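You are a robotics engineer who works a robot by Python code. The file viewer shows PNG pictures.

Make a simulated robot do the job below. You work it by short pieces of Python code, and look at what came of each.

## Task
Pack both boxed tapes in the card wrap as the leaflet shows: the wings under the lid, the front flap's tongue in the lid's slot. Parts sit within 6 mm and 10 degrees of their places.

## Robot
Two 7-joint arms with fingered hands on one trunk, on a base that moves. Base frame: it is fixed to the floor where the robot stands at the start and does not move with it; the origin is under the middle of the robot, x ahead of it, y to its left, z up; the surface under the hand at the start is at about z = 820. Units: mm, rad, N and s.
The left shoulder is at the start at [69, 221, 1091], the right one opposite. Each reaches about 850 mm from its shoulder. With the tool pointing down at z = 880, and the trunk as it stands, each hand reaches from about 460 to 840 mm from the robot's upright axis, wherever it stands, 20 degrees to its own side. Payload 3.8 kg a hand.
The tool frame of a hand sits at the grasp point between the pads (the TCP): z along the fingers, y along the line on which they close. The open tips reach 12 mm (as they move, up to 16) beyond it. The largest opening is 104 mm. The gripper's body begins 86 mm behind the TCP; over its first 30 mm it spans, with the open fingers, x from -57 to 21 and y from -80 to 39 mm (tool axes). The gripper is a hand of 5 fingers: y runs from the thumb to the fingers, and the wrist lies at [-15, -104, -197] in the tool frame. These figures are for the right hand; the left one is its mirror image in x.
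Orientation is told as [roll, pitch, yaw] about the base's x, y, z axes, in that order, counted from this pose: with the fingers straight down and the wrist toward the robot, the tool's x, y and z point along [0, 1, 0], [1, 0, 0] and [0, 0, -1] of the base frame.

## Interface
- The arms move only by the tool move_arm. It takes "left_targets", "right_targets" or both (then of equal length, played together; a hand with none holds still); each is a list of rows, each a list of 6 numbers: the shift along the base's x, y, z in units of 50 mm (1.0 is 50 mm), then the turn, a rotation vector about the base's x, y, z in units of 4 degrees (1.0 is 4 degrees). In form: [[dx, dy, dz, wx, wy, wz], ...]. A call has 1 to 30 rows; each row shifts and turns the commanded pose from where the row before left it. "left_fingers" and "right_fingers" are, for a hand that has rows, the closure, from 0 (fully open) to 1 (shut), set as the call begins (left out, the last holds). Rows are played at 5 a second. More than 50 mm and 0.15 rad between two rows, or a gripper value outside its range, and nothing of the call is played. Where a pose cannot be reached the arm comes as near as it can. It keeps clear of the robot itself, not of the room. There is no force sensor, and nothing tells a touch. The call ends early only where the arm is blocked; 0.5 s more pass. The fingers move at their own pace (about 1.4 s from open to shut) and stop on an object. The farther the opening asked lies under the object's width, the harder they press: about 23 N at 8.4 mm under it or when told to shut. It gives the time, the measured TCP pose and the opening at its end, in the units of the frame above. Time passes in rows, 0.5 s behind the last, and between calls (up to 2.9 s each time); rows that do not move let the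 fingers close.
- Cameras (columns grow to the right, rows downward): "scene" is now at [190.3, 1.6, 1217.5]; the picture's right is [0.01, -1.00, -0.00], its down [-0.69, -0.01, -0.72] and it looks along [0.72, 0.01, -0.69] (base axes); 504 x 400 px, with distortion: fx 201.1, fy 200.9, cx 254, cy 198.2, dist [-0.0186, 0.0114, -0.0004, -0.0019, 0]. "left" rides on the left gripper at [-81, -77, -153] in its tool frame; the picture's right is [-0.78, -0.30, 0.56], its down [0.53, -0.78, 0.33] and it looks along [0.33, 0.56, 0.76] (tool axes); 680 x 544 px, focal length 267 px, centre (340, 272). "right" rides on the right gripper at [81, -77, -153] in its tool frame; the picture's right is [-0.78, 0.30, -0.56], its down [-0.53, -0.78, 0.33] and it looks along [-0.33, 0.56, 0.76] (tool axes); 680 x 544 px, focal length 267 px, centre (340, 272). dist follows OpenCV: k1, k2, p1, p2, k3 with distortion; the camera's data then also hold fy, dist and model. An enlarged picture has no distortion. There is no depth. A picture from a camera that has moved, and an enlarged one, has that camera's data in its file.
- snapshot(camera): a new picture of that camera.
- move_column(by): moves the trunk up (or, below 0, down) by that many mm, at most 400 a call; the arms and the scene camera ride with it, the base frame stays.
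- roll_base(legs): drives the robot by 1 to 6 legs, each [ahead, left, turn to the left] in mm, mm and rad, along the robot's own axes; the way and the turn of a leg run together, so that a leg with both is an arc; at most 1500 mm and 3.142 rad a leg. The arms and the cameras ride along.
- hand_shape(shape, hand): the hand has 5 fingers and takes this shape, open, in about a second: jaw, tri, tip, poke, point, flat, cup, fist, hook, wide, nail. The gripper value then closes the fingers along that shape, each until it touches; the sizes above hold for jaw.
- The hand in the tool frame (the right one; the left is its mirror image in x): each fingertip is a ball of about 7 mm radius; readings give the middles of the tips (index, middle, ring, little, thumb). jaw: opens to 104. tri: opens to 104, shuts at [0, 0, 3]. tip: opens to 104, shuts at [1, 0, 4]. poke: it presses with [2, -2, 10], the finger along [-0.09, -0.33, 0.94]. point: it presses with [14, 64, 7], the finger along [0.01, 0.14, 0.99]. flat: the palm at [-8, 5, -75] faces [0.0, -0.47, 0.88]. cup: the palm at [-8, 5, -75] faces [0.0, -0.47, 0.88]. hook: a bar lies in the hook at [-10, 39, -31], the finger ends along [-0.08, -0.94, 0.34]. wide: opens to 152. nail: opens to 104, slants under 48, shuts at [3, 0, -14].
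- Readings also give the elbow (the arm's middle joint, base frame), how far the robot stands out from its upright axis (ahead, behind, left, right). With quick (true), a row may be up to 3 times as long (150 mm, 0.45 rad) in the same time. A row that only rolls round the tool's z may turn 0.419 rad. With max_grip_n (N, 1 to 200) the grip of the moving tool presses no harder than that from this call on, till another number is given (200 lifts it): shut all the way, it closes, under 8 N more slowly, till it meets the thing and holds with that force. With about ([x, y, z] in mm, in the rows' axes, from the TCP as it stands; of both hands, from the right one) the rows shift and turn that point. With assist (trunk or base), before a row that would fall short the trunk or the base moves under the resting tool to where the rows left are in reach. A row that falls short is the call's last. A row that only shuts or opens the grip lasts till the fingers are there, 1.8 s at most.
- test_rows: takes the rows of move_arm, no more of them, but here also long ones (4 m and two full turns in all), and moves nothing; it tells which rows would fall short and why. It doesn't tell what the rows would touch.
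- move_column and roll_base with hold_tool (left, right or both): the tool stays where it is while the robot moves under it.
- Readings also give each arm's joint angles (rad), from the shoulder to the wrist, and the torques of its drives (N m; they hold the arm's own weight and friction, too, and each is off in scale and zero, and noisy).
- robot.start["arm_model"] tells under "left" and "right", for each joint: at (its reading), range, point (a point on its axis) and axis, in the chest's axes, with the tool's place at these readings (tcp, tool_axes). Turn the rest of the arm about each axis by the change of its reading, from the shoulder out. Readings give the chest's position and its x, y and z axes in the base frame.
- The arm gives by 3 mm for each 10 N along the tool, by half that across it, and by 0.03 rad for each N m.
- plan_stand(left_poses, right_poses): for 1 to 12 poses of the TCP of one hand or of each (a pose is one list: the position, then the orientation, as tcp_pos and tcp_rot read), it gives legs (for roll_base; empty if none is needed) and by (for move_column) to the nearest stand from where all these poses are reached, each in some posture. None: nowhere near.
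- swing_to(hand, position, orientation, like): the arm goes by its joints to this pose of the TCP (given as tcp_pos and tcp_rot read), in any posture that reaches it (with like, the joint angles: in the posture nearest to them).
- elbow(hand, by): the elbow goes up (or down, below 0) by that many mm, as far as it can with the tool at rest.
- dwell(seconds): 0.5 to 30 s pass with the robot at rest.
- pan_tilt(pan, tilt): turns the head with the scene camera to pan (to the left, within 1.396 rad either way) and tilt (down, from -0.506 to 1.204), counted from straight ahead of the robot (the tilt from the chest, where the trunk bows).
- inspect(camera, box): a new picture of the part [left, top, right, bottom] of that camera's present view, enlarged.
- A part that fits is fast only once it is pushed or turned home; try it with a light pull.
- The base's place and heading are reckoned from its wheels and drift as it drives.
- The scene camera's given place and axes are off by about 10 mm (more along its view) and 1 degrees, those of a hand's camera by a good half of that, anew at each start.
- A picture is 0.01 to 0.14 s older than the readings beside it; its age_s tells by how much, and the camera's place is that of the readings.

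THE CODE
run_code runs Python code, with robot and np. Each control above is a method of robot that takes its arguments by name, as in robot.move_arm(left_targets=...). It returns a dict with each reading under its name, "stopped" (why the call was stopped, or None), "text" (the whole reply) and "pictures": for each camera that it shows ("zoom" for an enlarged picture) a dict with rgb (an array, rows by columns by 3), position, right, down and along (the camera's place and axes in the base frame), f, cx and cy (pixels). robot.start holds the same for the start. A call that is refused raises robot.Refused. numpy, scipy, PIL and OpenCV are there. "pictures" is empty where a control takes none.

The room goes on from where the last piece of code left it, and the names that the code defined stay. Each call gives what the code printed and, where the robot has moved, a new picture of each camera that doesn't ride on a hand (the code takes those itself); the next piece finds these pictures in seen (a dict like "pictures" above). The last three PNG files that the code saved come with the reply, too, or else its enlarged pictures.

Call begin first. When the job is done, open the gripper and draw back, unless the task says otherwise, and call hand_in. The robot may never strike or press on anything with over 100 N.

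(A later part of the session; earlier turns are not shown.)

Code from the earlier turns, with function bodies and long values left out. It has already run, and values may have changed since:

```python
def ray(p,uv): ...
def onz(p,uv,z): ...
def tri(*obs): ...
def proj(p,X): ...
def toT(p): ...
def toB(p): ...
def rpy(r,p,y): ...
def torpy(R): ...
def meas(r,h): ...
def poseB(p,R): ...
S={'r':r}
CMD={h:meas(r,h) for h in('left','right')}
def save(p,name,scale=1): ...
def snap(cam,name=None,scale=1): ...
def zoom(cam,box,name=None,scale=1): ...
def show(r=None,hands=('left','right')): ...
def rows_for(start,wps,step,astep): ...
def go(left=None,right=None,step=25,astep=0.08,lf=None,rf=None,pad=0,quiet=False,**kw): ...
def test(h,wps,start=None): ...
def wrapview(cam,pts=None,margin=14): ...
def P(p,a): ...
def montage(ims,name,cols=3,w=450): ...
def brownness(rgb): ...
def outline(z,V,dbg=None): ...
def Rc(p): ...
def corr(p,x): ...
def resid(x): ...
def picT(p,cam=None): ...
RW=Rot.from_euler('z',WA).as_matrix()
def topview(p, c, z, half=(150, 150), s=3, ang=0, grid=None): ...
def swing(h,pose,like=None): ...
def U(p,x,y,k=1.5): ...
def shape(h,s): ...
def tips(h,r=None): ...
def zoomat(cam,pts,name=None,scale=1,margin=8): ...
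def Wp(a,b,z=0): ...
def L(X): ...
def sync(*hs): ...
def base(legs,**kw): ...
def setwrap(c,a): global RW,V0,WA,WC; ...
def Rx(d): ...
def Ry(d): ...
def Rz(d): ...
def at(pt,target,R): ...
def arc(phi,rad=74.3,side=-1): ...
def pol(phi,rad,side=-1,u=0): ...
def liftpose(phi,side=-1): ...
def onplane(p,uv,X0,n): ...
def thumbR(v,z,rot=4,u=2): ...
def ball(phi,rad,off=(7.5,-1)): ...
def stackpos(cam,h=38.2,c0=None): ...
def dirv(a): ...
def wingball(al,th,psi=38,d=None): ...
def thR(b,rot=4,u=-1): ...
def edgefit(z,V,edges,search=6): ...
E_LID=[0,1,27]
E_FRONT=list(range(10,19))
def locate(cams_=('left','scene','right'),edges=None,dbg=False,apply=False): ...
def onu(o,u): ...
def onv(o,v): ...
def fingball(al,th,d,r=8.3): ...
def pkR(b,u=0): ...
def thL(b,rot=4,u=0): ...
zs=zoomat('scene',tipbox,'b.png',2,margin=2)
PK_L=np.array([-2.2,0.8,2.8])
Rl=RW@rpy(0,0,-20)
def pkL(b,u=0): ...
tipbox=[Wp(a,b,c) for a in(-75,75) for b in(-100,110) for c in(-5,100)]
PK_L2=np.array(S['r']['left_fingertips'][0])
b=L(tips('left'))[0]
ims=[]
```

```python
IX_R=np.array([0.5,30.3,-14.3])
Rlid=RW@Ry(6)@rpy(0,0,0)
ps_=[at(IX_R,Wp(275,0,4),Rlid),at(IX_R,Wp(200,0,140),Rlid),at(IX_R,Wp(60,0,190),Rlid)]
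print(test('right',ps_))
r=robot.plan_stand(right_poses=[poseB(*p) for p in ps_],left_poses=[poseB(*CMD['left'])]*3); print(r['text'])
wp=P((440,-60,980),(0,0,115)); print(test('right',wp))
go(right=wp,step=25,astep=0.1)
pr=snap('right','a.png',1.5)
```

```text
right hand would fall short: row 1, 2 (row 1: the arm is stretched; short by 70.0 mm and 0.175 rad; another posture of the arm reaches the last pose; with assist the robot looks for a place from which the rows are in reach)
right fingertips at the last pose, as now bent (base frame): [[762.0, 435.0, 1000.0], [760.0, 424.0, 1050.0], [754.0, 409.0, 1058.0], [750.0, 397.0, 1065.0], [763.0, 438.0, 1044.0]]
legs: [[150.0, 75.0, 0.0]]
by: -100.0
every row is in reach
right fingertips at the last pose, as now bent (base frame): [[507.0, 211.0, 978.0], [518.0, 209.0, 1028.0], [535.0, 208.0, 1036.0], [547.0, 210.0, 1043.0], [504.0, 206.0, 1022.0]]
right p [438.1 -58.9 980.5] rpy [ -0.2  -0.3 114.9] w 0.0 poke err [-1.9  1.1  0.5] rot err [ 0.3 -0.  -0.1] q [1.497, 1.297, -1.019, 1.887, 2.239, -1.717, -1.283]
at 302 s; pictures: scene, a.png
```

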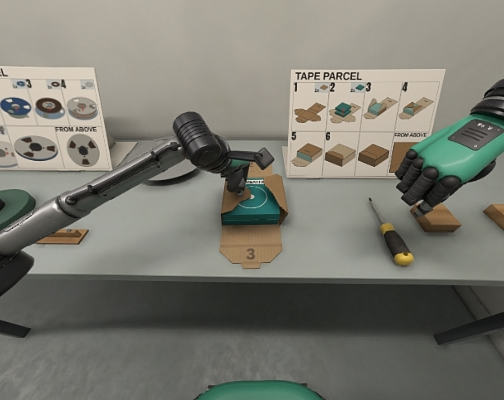

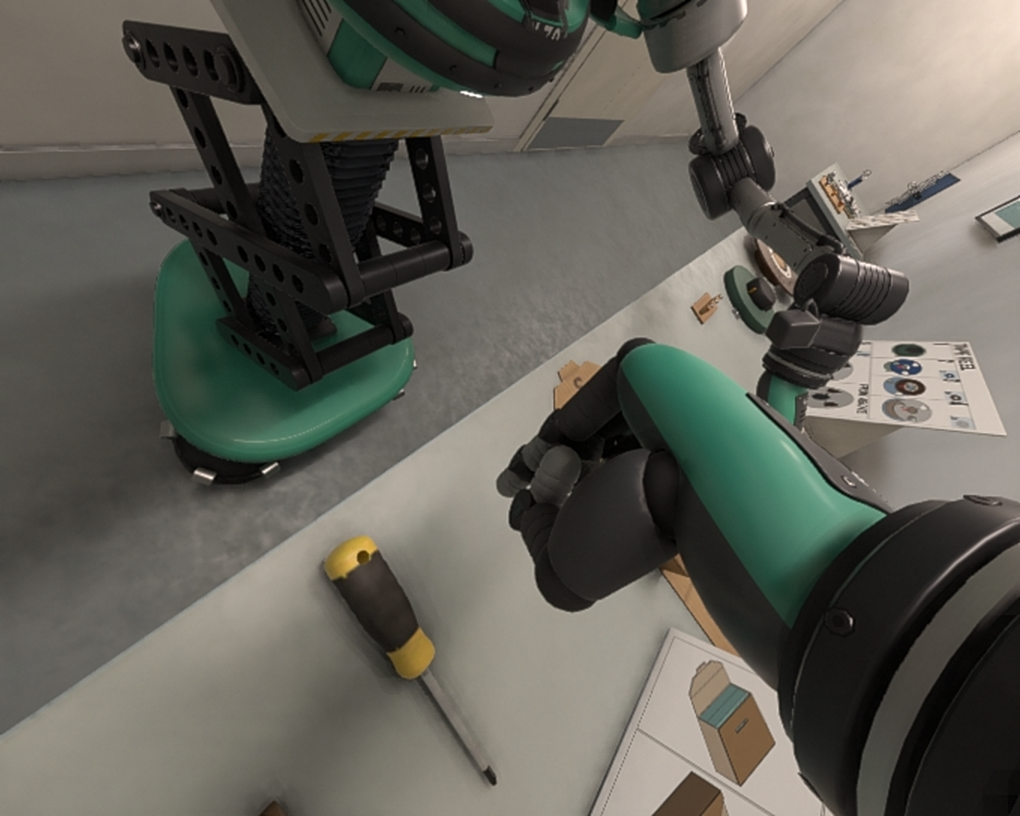

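```python
def sym(a,b,vc=200.4):
    o1,d1=ray(*a);o2,d2=ray(*b); m=np.array([1,-1,1.]); o2=o2*m+[0,2*vc,0]; d2=d2*m
    A=np.zeros((3,3));bb=np.zeros(3)
    for o,d in((o1,d1),(o2,d2)): M_=np.eye(3)-np.outer(d,d);A+=M_;bb+=M_@o
    return np.linalg.solve(A,bb)
print('plate',sym(U(pr,305,140),U(pr,490,130)))
print('scissor',sym(U(pr,340,295),U(pr,465,245)))
print('base',sym(U(pr,205,478),U(pr,405,395)))
```

```text
plate [117.5  68.4 847.6]
scissor [193.9  85.8 711.9]
base [221.4 -62.   50.5]
at 302 s; pictures: none, as the robot has not moved
```

```python
go(left=[at(PK_L2,Wp(-6,b_[0],b_[1]),Rl) for b_ in [(26,56),(33,67),(40,76),(52,86),(75,98),(100,120)]],step=5,quiet=True)
go(left=P((470,420,1010),(0,0,-35)),right=P((470,10,1010),(0,0,35)),step=25,astep=0.1)
base([[130,15,0]])
r=robot.pan_tilt(pan=0,tilt=0.72); S['r']=r
go(left=P((560,420,1000),(0,0,-35)),right=P((560,10,1000),(0,0,35)),step=25,astep=0.1)
locate(edges=E_LID+E_FRONT,apply=True,dbg=True)
IX_R=np.array([0.5,30.3,-14.3]); Rlid=RW@Ry(6)@rpy(0,0,0)
print(test('right',[at(IX_R,Wp(200,0,100),Rlid),at(IX_R,Wp(275,0,4),Rlid),at(IX_R,Wp(200,0,140),Rlid),at(IX_R,Wp(60,0,190),Rlid),at(IX_R,Wp(-40,0,60),Rlid)]))
```

```text
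left p [ 470.2  420.8 1011.1] rpy [  0.   -0.2 -35.1] w 0.2 poke err [0.2 0.8 1.1] rot err [-0.1 -0.2 -0.1] q [1.22, 1.414, -0.625, 2.286, 1.623, -1.295, 0.246]
right p [ 469.6    9.5 1009.4] rpy [ 0.3 -0.2 35. ] w 0.0 poke err [-0.4 -0.5 -0.6] rot err [ 0.4 -0.   0. ] q [1.552, 1.379, -0.97, 2.314, 1.592, -1.269, 0.358]
base [176.2 211.6] 0.52 None [484.0, 363.0, 579.0, 574.0]
left p [ 558.1  417.9 1000.5] rpy [  0.    0.  -34.8] w 0.2 poke err [-1.9 -2.1  0.5] rot err [ 0.  -0.   0.2] q [1.222, 1.529, -0.581, 2.45, 1.684, -1.248, 0.347]
right p [ 559.4    9.3 1001.8] rpy [-0.1  0.2 35. ] w 0.0 poke err [-0.6 -0.7  1.8] rot err [-0.2  0.1 -0. ] q [1.569, 1.574, -0.927, 2.456, 1.709, -1.229, 0.33]
wrap [605.3 216.2 823.3] 0.44 med 0.18 [11, 12, 11] maxcorr 0.9
every row is in reach
right fingertips at the last pose, as now bent (base frame): [[666.0, 457.0, 870.0], [665.0, 446.0, 920.0], [658.0, 431.0, 929.0], [655.0, 420.0, 936.0], [668.0, 461.0, 914.0]]
at 315 s; pictures: scene, a.png
```

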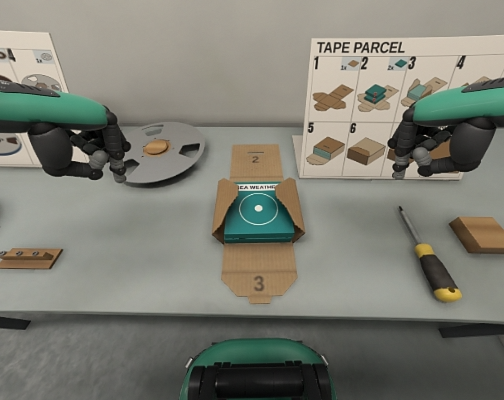

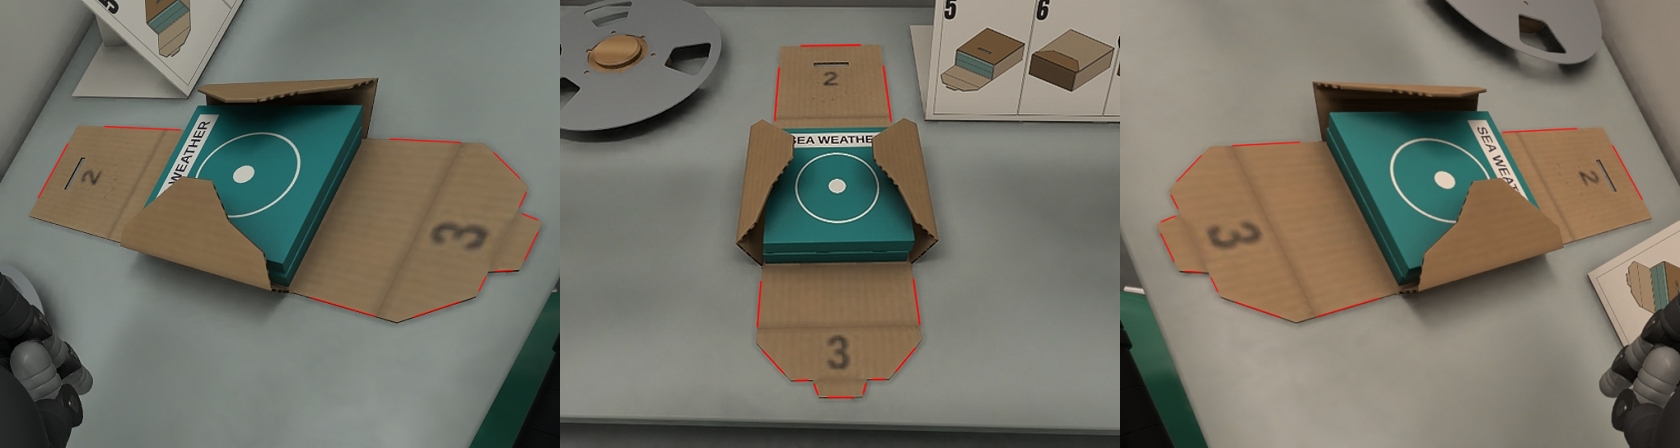

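```python
PK_L=np.array(S['r']['left_fingertips'][0]); print(PK_L)
Rl=RW@rpy(0,0,-75)
wp=[at(PK_L,Wp(-113,0,150),Rl),at(PK_L,Wp(-113,0,14),Rl)]
print(test('left',wp))
go(left=wp[0],step=25,astep=0.1); sync('left'); go(left=wp[1],step=12,pad=1); print(L(tips('left')))
shape('right','nail'); go(right=CMD['right'],rf=0.55,pad=6,max_grip_n=200); print(S['r']['right_fingertips'])
```

```text
[-2.1  0.   2.8]
every row is in reach
left fingertips at the last pose, as now bent (base frame): [[623.0, 465.0, 838.0], [634.0, 470.0, 888.0], [650.0, 473.0, 896.0], [662.0, 475.0, 903.0], [619.0, 468.0, 882.0]]
left p [491.7 214.6 975.3] rpy [ -0.1   0.1 -74.3] w 0.2 poke err [-2.7 -1.2 -0.8] rot err [0.1 0.1 0.2] q [1.381, 0.707, -0.909, 2.421, 1.47, -1.44, 0.298]
left p [493.8 214.9 840.7] rpy [  0.2  -0.1 -74.8] w 0.2 poke err [-0.5 -1.   0.6] rot err [ 0.  -0.2 -0.3] q [1.105, 0.831, -1.161, 2.445, 1.087, -1.189, 0.166]
[[-113.5   -1.    14.6]
 [-104.5    5.8   64.2]
 [ -90.    12.4   72.5]
 [ -77.5   17.2   79.7]
 [-118.3    1.    58.3]]
right nail 90.6 [[0.1, 56.8, 1.7], [-9.1, -3.0, -47.2], [-24.5, -6.4, -54.9], [-36.7, -8.3, -61.7], [0.1, -56.3, 1.9]]
right p [ 559.3    9.2 1001.7] rpy [-0.1  0.2 35. ] w 47.4 nail err [-0.7 -0.8  1.7] rot err [-0.2  0.1 -0. ] q [1.564, 1.574, -0.932, 2.456, 1.703, -1.225, 0.33]
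[[0.2, 30.1, -14.1], [-9.1, -3.0, -47.2], [-24.5, -6.4, -54.9], [-36.7, -8.3, -61.7], [1.3, -31.0, -14.3]]
at 324 s; pictures: scene
```

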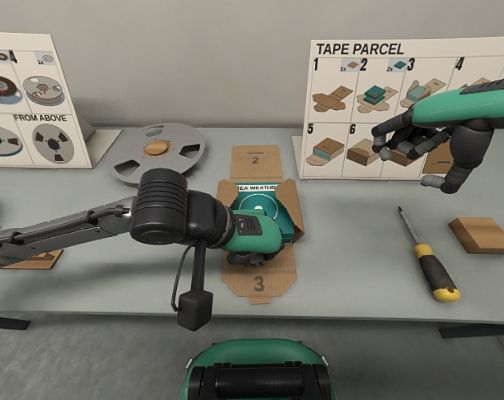

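```python
go(left=at(PK_L,Wp(-113,0,2.8),Rl),step=3,pad=1); print(L(tips('left'))[0],S['r']['left_fingertips'][0])
ps=snap('scene')
print(tri((ps,(310,38)),(picT(robot.start['pictures']['scene'],'scene'),(180,72.5))), onz(ps,(301,177),823))
go(right=[at(IX_R,Wp(60,-60,190),RW@rpy(0,0,10)),at(IX_R,Wp(170,5,150),Rlid)],step=20,astep=0.1)
print(toT(S['r']['right_elbow']))
ps=snap('scene','a.png',2)
```

```text
left p [494.4 215.  833.3] rpy [  0.5  -0.2 -74.8] w 0.2 poke err [ 0.  -0.9  4.4] rot err [-0.  -0.5 -0.3] q [1.089, 0.833, -1.169, 2.435, 1.07, -1.169, 0.152]
[-112.9   -0.9    7.2] [-2.1, 0.0, 2.8]
(array([ 882. ,  101.4, 1082.4]), array([2.1, 2.1])) [728.1  98.9 823. ]
right p [740.9 222.5 963.8] rpy [-0.1  6.1  0.4] w 47.4 nail err [-2.8  0.7  1.5] rot err [-0.1  0.1 -0. ] q [1.714, 0.368, -1.278, 1.614, 1.016, -1.639, 1.145]
[ 528.4  -82.7 1082.7]
at 329 s; pictures: scene, a.png
```

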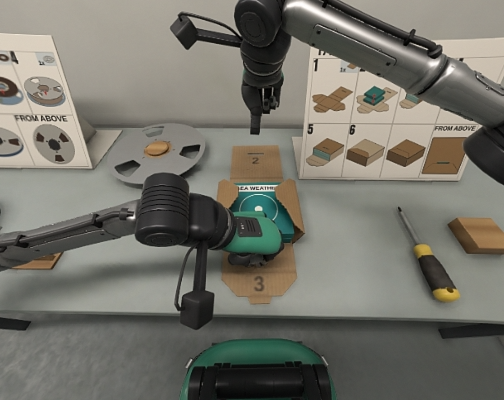

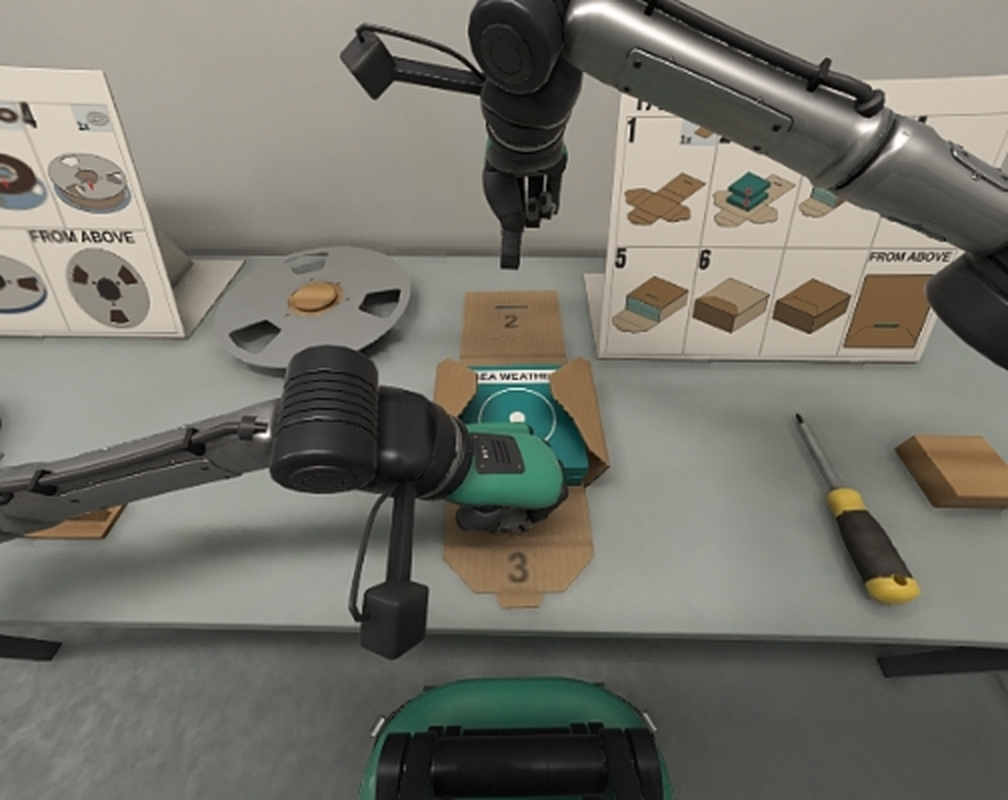

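```python
def ixR(b,rot=6,v=0): return at(IX_R,Wp(b[0],v,b[1]),RW@Ry(rot)@rpy(0,0,0))
go(right=ixR((277,60)),step=15); sync('right'); go(right=ixR((277,13)),step=10,pad=1); print(L(tips('right'))[[0,4]].ravel(),toT(S['r']['right_elbow']))
locate(('right','scene'),edges=E_LID+E_FRONT,apply=False)
lb=[Wp(a,b,c) for a in(200,300) for b in(-40,40) for c in(-5,30)]
ims=[];ims2=[]
for b in ((276,8),(275,5.5),(274,3.5)):
    go(right=ixR(b),step=3,pad=1,quiet=True); print(b,L(tips('right'))[[0,4]].ravel(),meas(S['r'],'right')[0]-CMD['right'][0],S['r']['right_fingertips'][0])
    ims.append(zoomat('right',lb,margin=2)); 
ims.append(zoomat('scene',lb,margin=2))
montage(ims,'a.png',cols=2,w=680)
```

```text
right p [849.9 216.9 872.3] rpy [-0.1  6.1  0.4] w 47.4 nail err [-0.8 -0.6  0. ] rot err [-0.1  0.1 -0. ] q [1.637, 0.197, -1.361, 1.093, 0.944, -1.321, 0.906]
right p [851.6 219.5 825. ] rpy [-0.1  6.   0.4] w 47.4 nail err [ 0.9  1.9 -0.3] rot err [-0.1  0.  -0. ] q [1.564, 0.176, -1.384, 1.056, 0.89, -1.248, 0.923]
[277.7   1.6  12.5 216.9   2.8  19.1] [ 532.6  -25.5 1032.6]
wrap [605.1 218.  823.3] 0.5 med 0.18 [1, 12] maxcorr 1.2
(276, 8) [275.8   1.7   7.2 215.1   2.9  13.8] [ 0.   2.  -0.6] [0.2, 30.1, -14.1]
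(275, 5.5) [275.2   1.    7.  214.4   2.2  13.6] [0.4 1.3 1.7] [0.2, 30.1, -14.1]
(274, 3.5) [273.7   0.3   3.5 213.    1.4  10.1] [-0.1  0.6  0.2] [0.2, 30.1, -14.1]
at 336 s; pictures: scene, a.png
```

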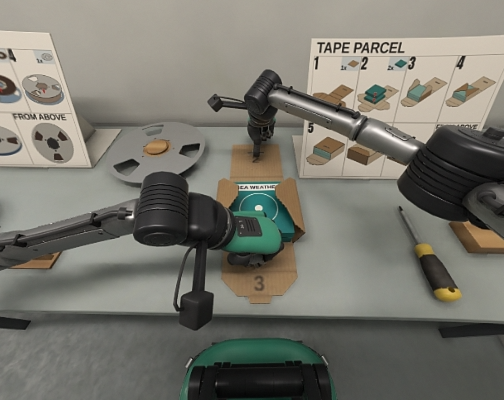

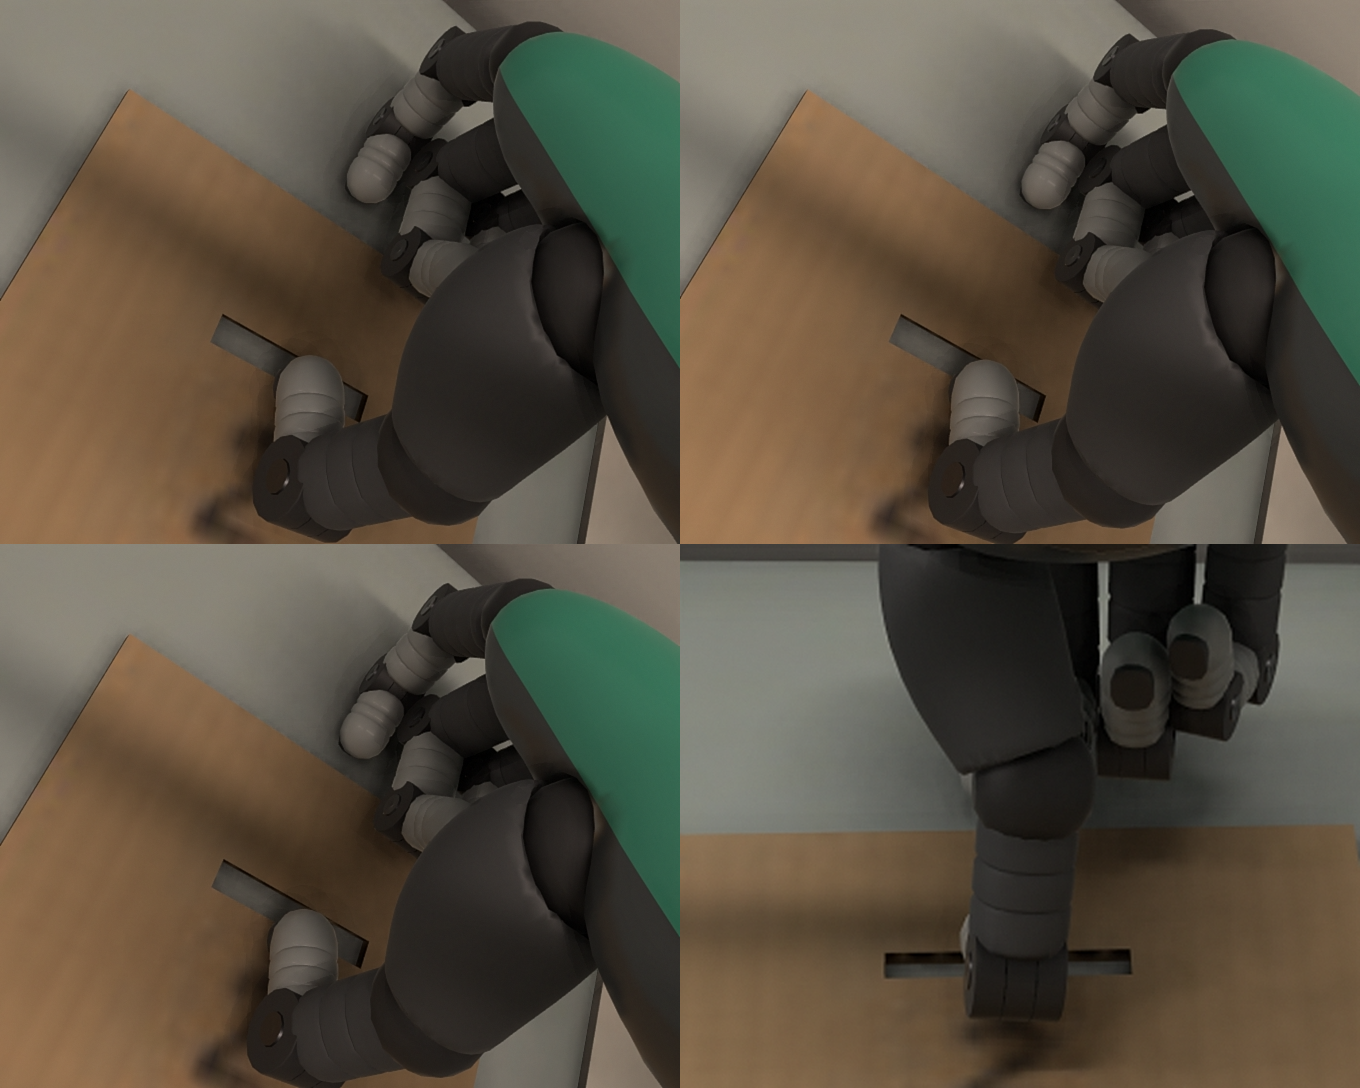

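```python
ims=[]
lb=[Wp(a,b,c) for a in(245,285) for b in(-15,30) for c in(-5,15)]
for b in ((273,2),(269,2),(266.5,2.2),(264.5,2.3)):
    go(right=ixR(b),step=2,pad=1,quiet=True); print(b,L(tips('right'))[[0,4]].ravel(),meas(S['r'],'right')[0]-CMD['right'][0],S['r']['right_fingertips'][0])
    ims.append(zoomat('right',lb,margin=2)); locate(('scene',),edges=E_LID+E_FRONT)
montage(ims,'a.png',cols=2,w=680)
```

```text
(273, 2) [273.3   0.5   3.4 212.5   1.8   9.7] [0.5 0.9 1.4] [0.2, 30.1, -14.1]
wrap [605.2 216.9 823.3] 0.51 med 0.21 [12] maxcorr 0.2
(269, 2) [270.2   1.5   4.4 208.5   2.1  10.5] [0.6 1.3 2.3] [0.7, 31.0, -14.2]
wrap [605.3 216.9 823.3] 0.55 med 0.28 [12] maxcorr 0.3
(266.5, 2.2) [267.9   2.5   3.2 206.6   2.8   9.6] [1.2 2.  1.2] [1.1, 30.6, -13.9]
wrap [605.4 216.9 823.3] 0.55 med 0.23 [12] maxcorr 0.3
(264.5, 2.3) [265.4   2.2   5.2 203.9   2.6  11.2] [0.5 1.7 2.7] [1.0, 30.8, -14.2]
wrap [605.4 216.8 823.3] 0.54 med 0.27 [12] maxcorr 0.3
at 340 s; pictures: scene, a.png
```

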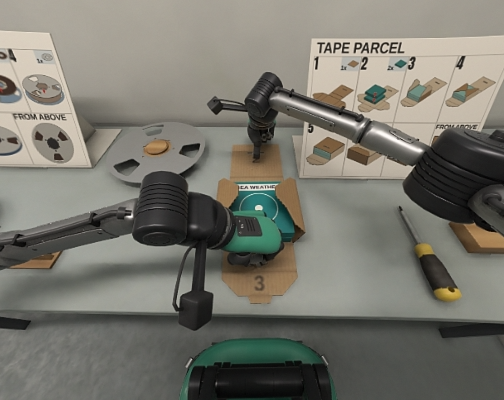

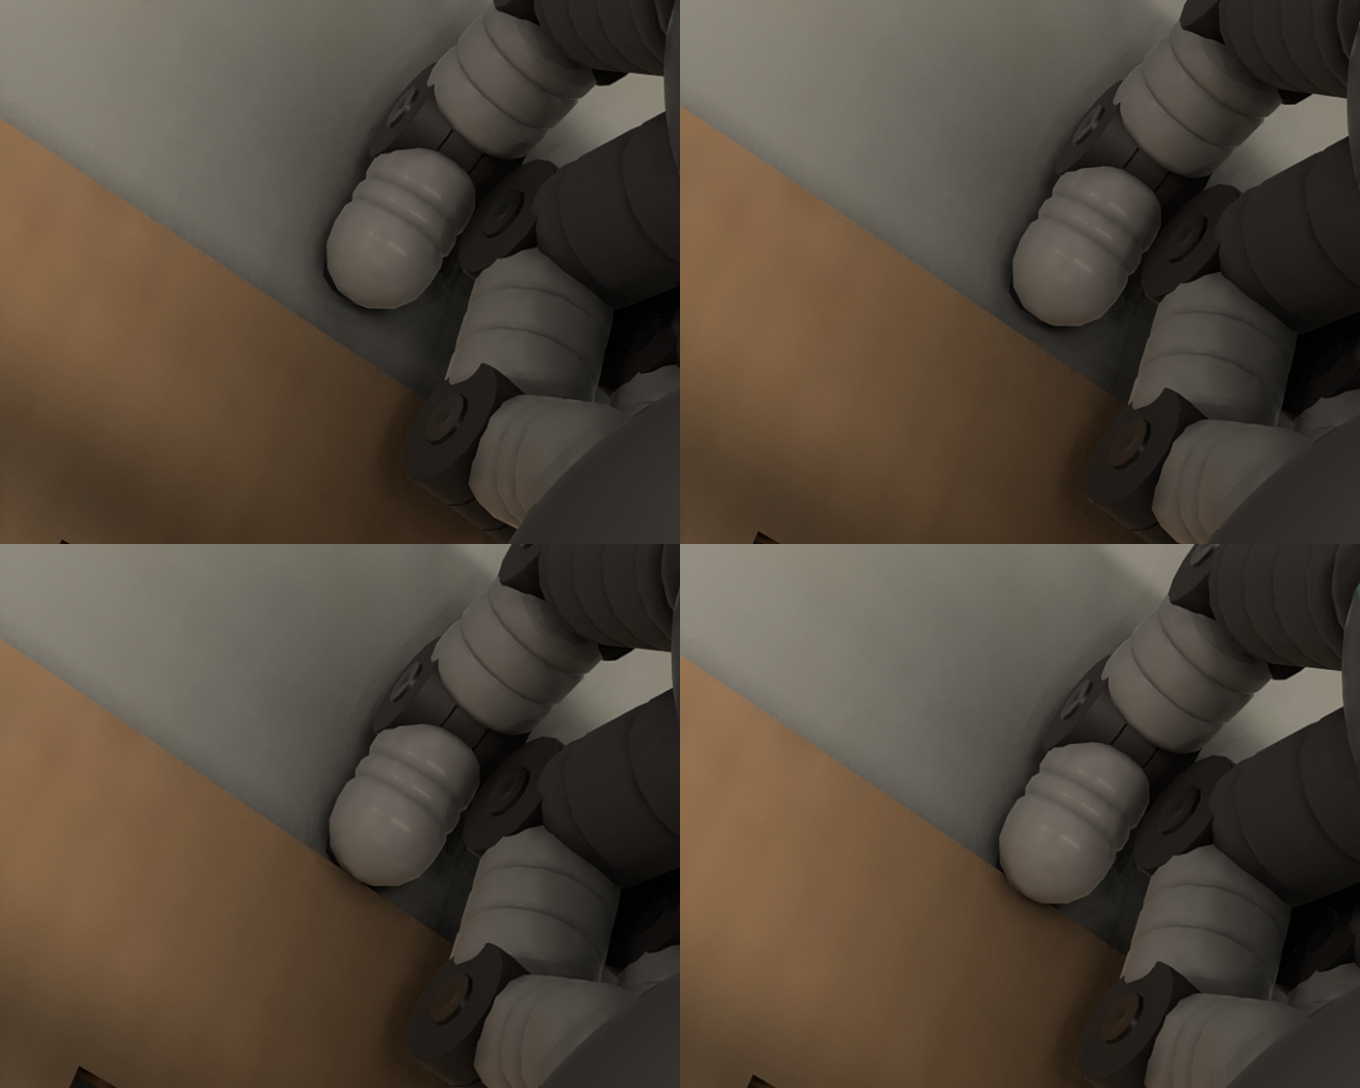

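```python
def lidball(al,th,psi=42,d=None,r=7.0):
    C2=np.array([70.7,-1.3])+51*dirv(al)
    if d is None: return C2+139.5*dirv(th)+r*dirv(psi)
    return C2+d*dirv(th)+(r+1.5)*dirv(th-90)
go(right=ixR((263.6,2.5)),step=2,pad=1,quiet=True)
ims=[]
off=np.array([-2.8,-0.8])
lb=[Wp(a,b,c) for a in(120,285) for b in(-70,70) for c in(-5,70)]
for seq in (((0.3,1.5),(0.7,3),(1.2,5),(2,8)),((3,11),(4,14),(5.5,18),(7,22))):
    go(right=[ixR(lidball(*x)+off) for x in seq],step=4,quiet=True); print(L(tips('right'))[[0,4]].ravel(),meas(S['r'],'right')[0]-CMD['right'][0],S['r']['right_fingertips'][0])
    ims.append(zoomat('right',lb,margin=2)); ims.append(zoomat('scene',lb,margin=2)); locate(('scene',),edges=E_FRONT)
montage(ims,'a.png',cols=2,w=680)
```

```text
[266.2   1.   25.2 203.7   1.3  31.4] [2.5 0.4 1.4] [1.2, 31.8, -14.4]
wrap [605.  216.2 823.4] 0.42 med 0.41 [9] maxcorr 0.4
[255.2  -0.   62.8 194.7   0.3  69. ] [ 2.7 -0.5  1.8] [1.1, 29.9, -14.0]
wrap [604.4 215.9 823.4] 0.37 med 0.42 [9] maxcorr 0.4
at 345 s; pictures: scene, a.png
```

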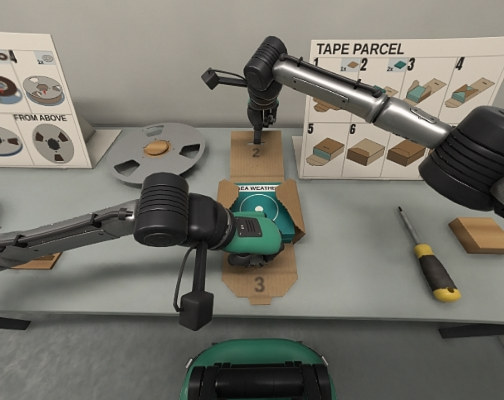

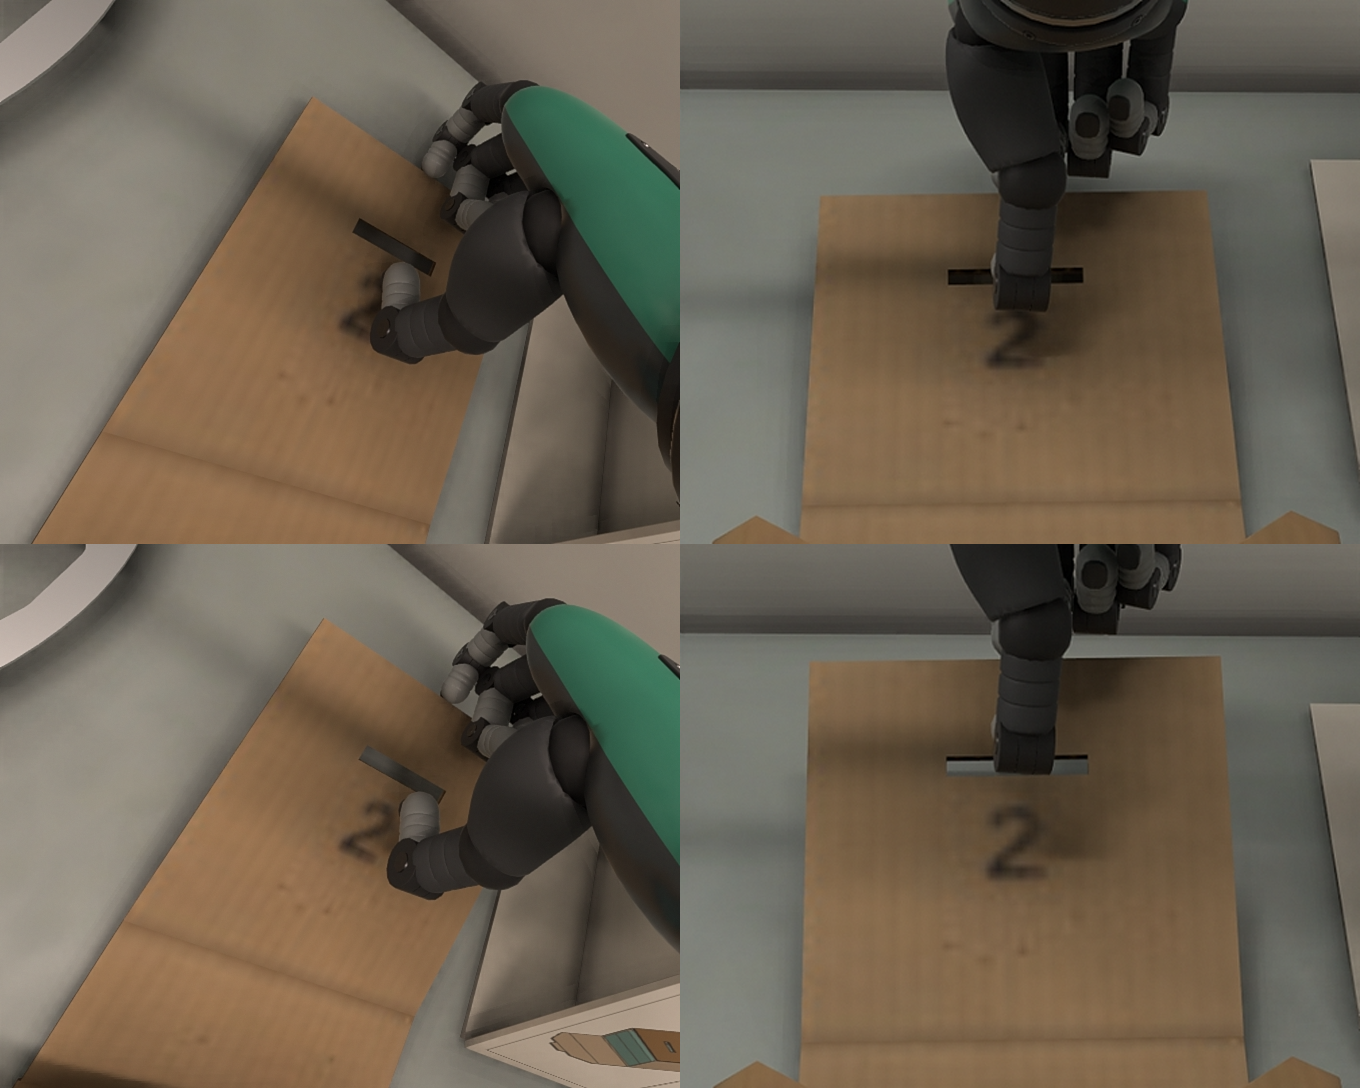

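```python
POK_I=IX_R+np.array([0,-5.0,6.0])
def ixP(al,th,rot,off):
    b=lidball(al,th)+off; p6=ixR(b,6); c=p6[0]+p6[1]@POK_I
    return at(POK_I,c,RW@Ry(rot)@rpy(0,0,0))
ims=[]
off=np.array([-3.5,-1.5])
lb=[Wp(a,b,c) for a in(100,260) for b in(-70,70) for c in(-5,150)]
for seq in (((8,26,8),(9.5,31,10),(11,36,13)),((13,42,16),(16,49,19),(19,56,22))):
    go(right=[ixP(*x,off) for x in seq],step=5,quiet=True); print(L(tips('right'))[[0,4]].ravel(),meas(S['r'],'right')[0]-CMD['right'][0],S['r']['right_fingertips'][0])
    ims.append(zoomat('right',lb,margin=2)); ims.append(zoomat('scene',lb,margin=2)); locate(('scene',),edges=E_FRONT)
montage(ims,'a.png',cols=2,w=680)
```

```text
[237.6  -0.5  95.1 178.2   0.  108.5] [ 2.2 -0.9  2.1] [1.1, 29.9, -14.0]
wrap [604.1 215.9 823.4] 0.46 med 0.44 [9] maxcorr 0.4
[199.6   3.1 135.4 143.1   3.4 158.2] [0.1 2.6 3. ] [1.1, 29.9, -14.0]
wrap [604.4 215.7 823.4] 0.61 med 0.44 [9] maxcorr 0.4
at 351 s; pictures: scene, a.png
```

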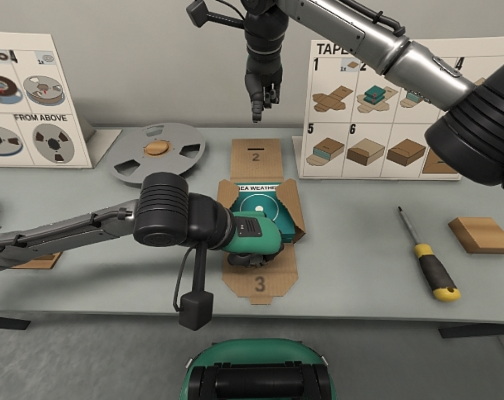

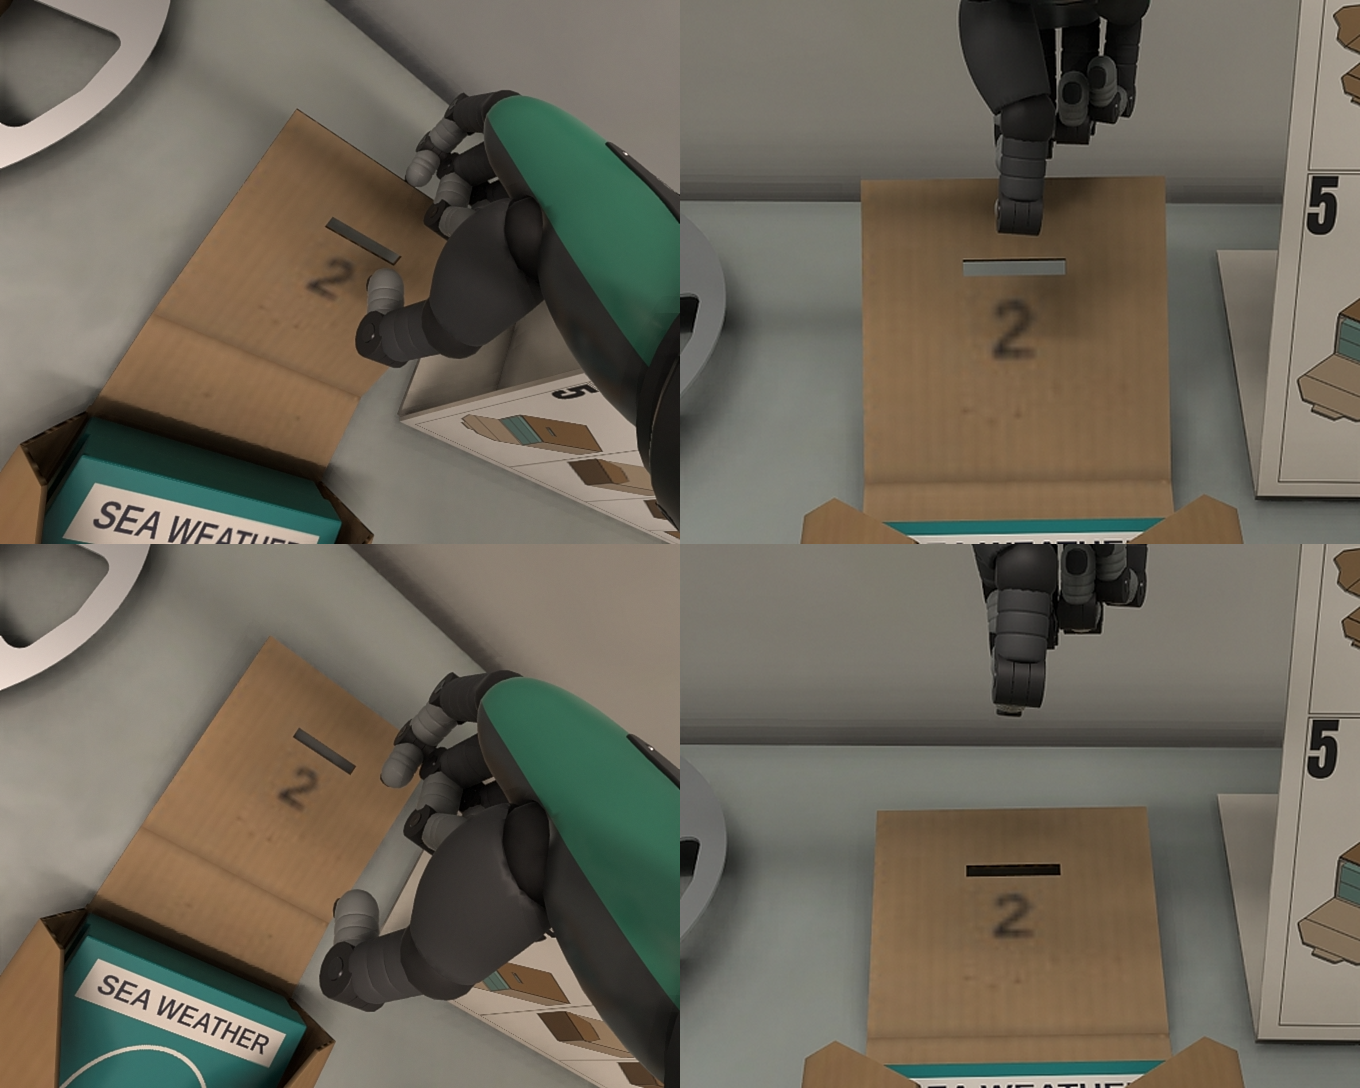

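```python
lb=[Wp(a,b,c) for a in(60,270) for b in(-75,75) for c in(-5,40)]
zs=zoomat('scene',lb,'a.png',2,margin=2); zr=zoomat('right',lb,'b.png',1.5,margin=2)
```

```text
at 351 s; pictures: a.png, b.png
```

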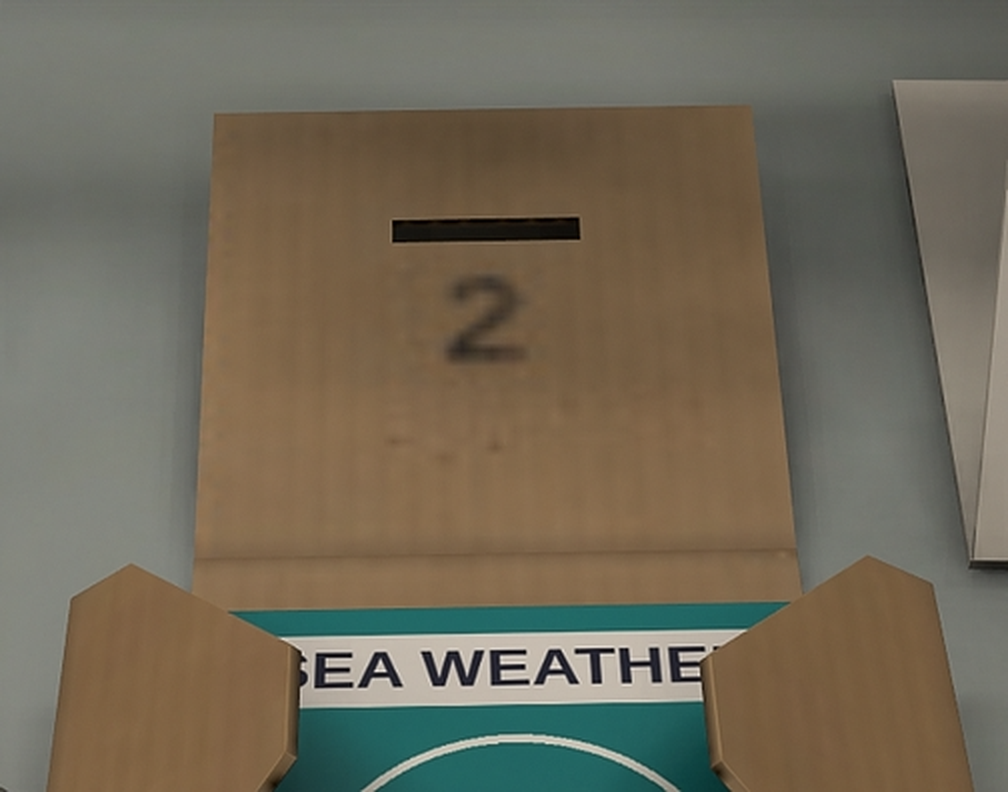

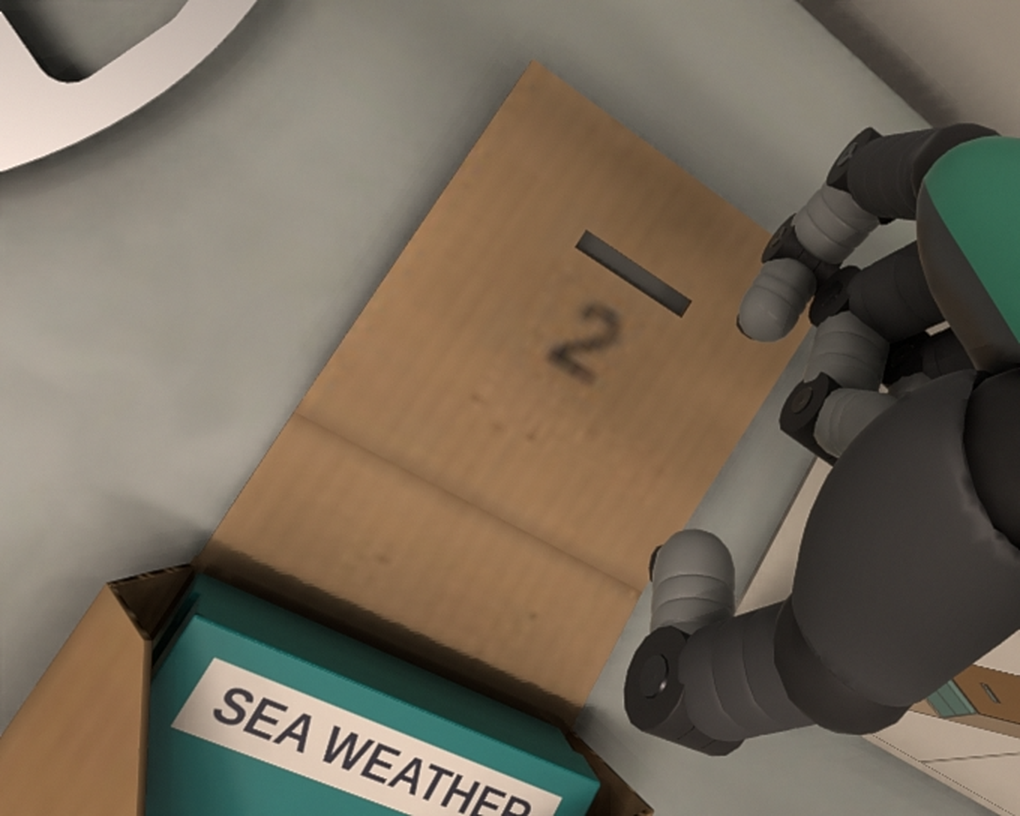

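```python
setwrap([604.4,215.9,823.3],np.radians(0.5))
obs={'FL':[U(zs,215,114,2),U(zr,536,60)],'slFL':[U(zs,392,220,2),U(zr,586,230)],'slNL':[U(zs,392,242,2),U(zr,575,248)],'slFR':[U(zs,580,218,2),U(zr,692,301)],'slNR':[U(zs,580,240,2),U(zr,682,318)],'cL':[U(zs,195,559,2),U(zr,295,413)],'cR':[U(zs,797,549,2),U(zr,640,593)]}
for k,o in obs.items():
    X,e=tri(*o);print(k,L(X),e)
```

```text
FL [259.3  69.8  24.5] [1. 1.]
slFL [221.5  23.4  18.6] [0.8 0.8]
slNL [214.2  23.3  17.5] [0.9 0.9]
slFR [221.7 -24.6  18.3] [0.8 0.8]
slNR [214.4 -24.6  17.3] [1. 1.]
cL [121.1  69.9  -0.5] [0.5 0.5]
cR [120.6 -71.1   0.4] [0.5 0.5]
at 351 s; pictures: none, as the robot has not moved
```

```python
go(right=[ixR((270,90),20),ixR((282,45),20)],step=15); sync('right')
go(right=[ixR((280,9),20)],step=8,pad=1); print(L(tips('right'))[[0,4]].ravel())
go(right=[ixR((262,9),20),ixR((248,10),20)],step=4,pad=1); print(L(tips('right'))[[0,4]].ravel())
lb=[Wp(a,b,c) for a in(150,290) for b in(-70,70) for c in(-5,70)]
ims=[zoomat('right',lb,margin=2)]
go(right=[ixR(lidball(*x,d=127),20) for x in((0,10),(3,17),(6,24))],step=6,quiet=True); print(L(tips('right'))[[0,4]].ravel())
ims.append(zoomat('right',lb,margin=2)); ims.append(zoomat('scene',lb,margin=2)); montage(ims,'a.png',cols=2,w=680)
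```

```text
right p [852.5 218.9 864.5] rpy [-0.2 19.9  0.5] w 48.1 nail err [-0.6  1.4 -0.7] rot err [-0.2 -0.1  0. ] q [1.703, -0.066, -1.34, 0.534, 1.162, -1.381, 0.597]
right p [853.  216.7 832.2] rpy [ 0.3 20.   0.6] w 48.1 nail err [ 2.  -0.9  3. ] rot err [ 0.3 -0.  -0. ] q [1.679, -0.049, -1.468, 0.543, 1.262, -1.293, 0.614]
[281.5  -0.3  11.8 224.4  -0.2  32.9]
right p [821.8 217.  832.9] rpy [ 0.2 19.8  0.6] w 48.9 nail err [ 2.8 -0.3  2.7] rot err [ 0.2 -0.2 -0. ] q [1.665, 0.124, -1.478, 0.904, 1.222, -1.346, 0.799]
[253.7  -1.1  10.  193.1   0.4  33.5]
[245.4  -0.2  47.9 184.6   0.3  70.7]
at 360 s; pictures: scene, a.png
```

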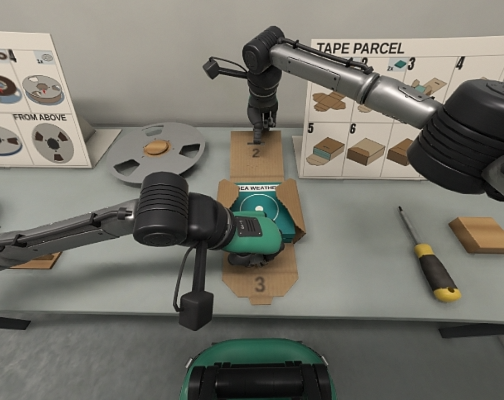

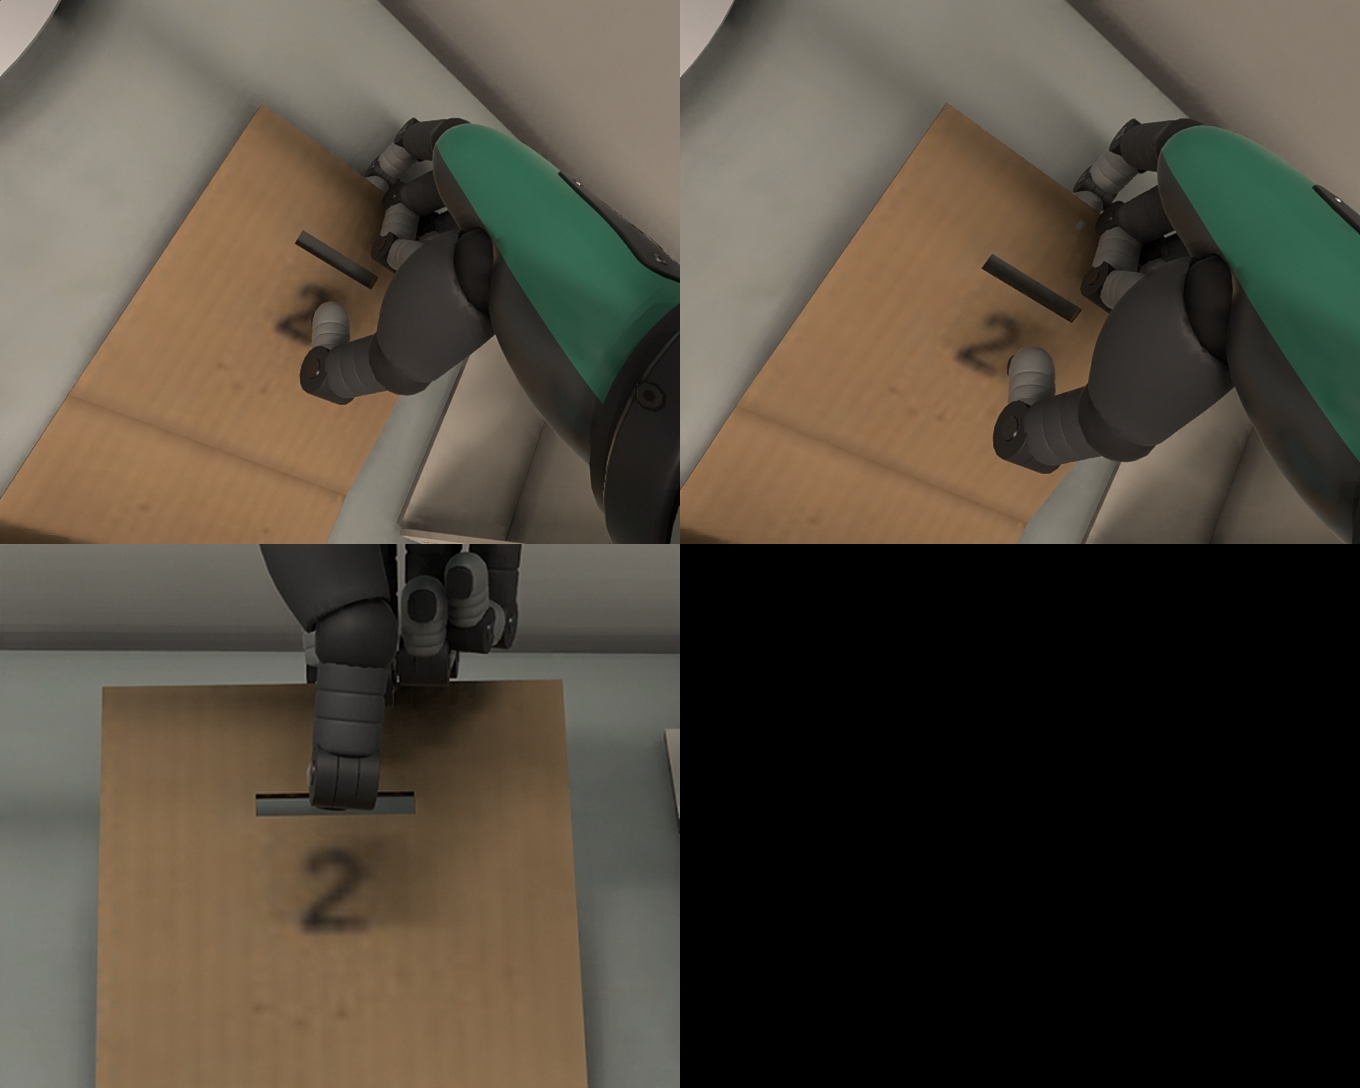

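```python
lb=[Wp(a,b,c) for a in(20,220) for b in(-80,80) for c in(-5,180)]
ims=[]
seqs=(((10,33),(15,43),(21,53),(27,63)),((34,74),(42,86),(50,97)))
print(test('right',[ixR(lidball(*x,d=125),18) for s in seqs for x in s]+[ixR(lidball(*x,d=125),18) for x in((66,119),(78,136),(88,160),(90,180))]))
for seq in seqs:
    go(right=[ixR(lidball(*x,d=125),18) for x in seq],step=8,quiet=True); print(L(tips('right'))[[0,4]].ravel())
    ims.append(zoomat('right',lb,margin=2)); ims.append(zoomat('scene',lb,margin=2))
montage(ims,'a.png',cols=2,w=680)
```

```text
every row is in reach
right fingertips at the last pose, as now bent (base frame): [[686.0, 451.0, 881.0], [658.0, 447.0, 926.0], [654.0, 431.0, 933.0], [653.0, 419.0, 940.0], [626.0, 465.0, 902.0]]
[180.8   0.4 130.9 122.5   0.9 149.9]
[ 97.5  -0.6 163.8  40.   -0.5 182.5]
at 367 s; pictures: scene, a.png
```

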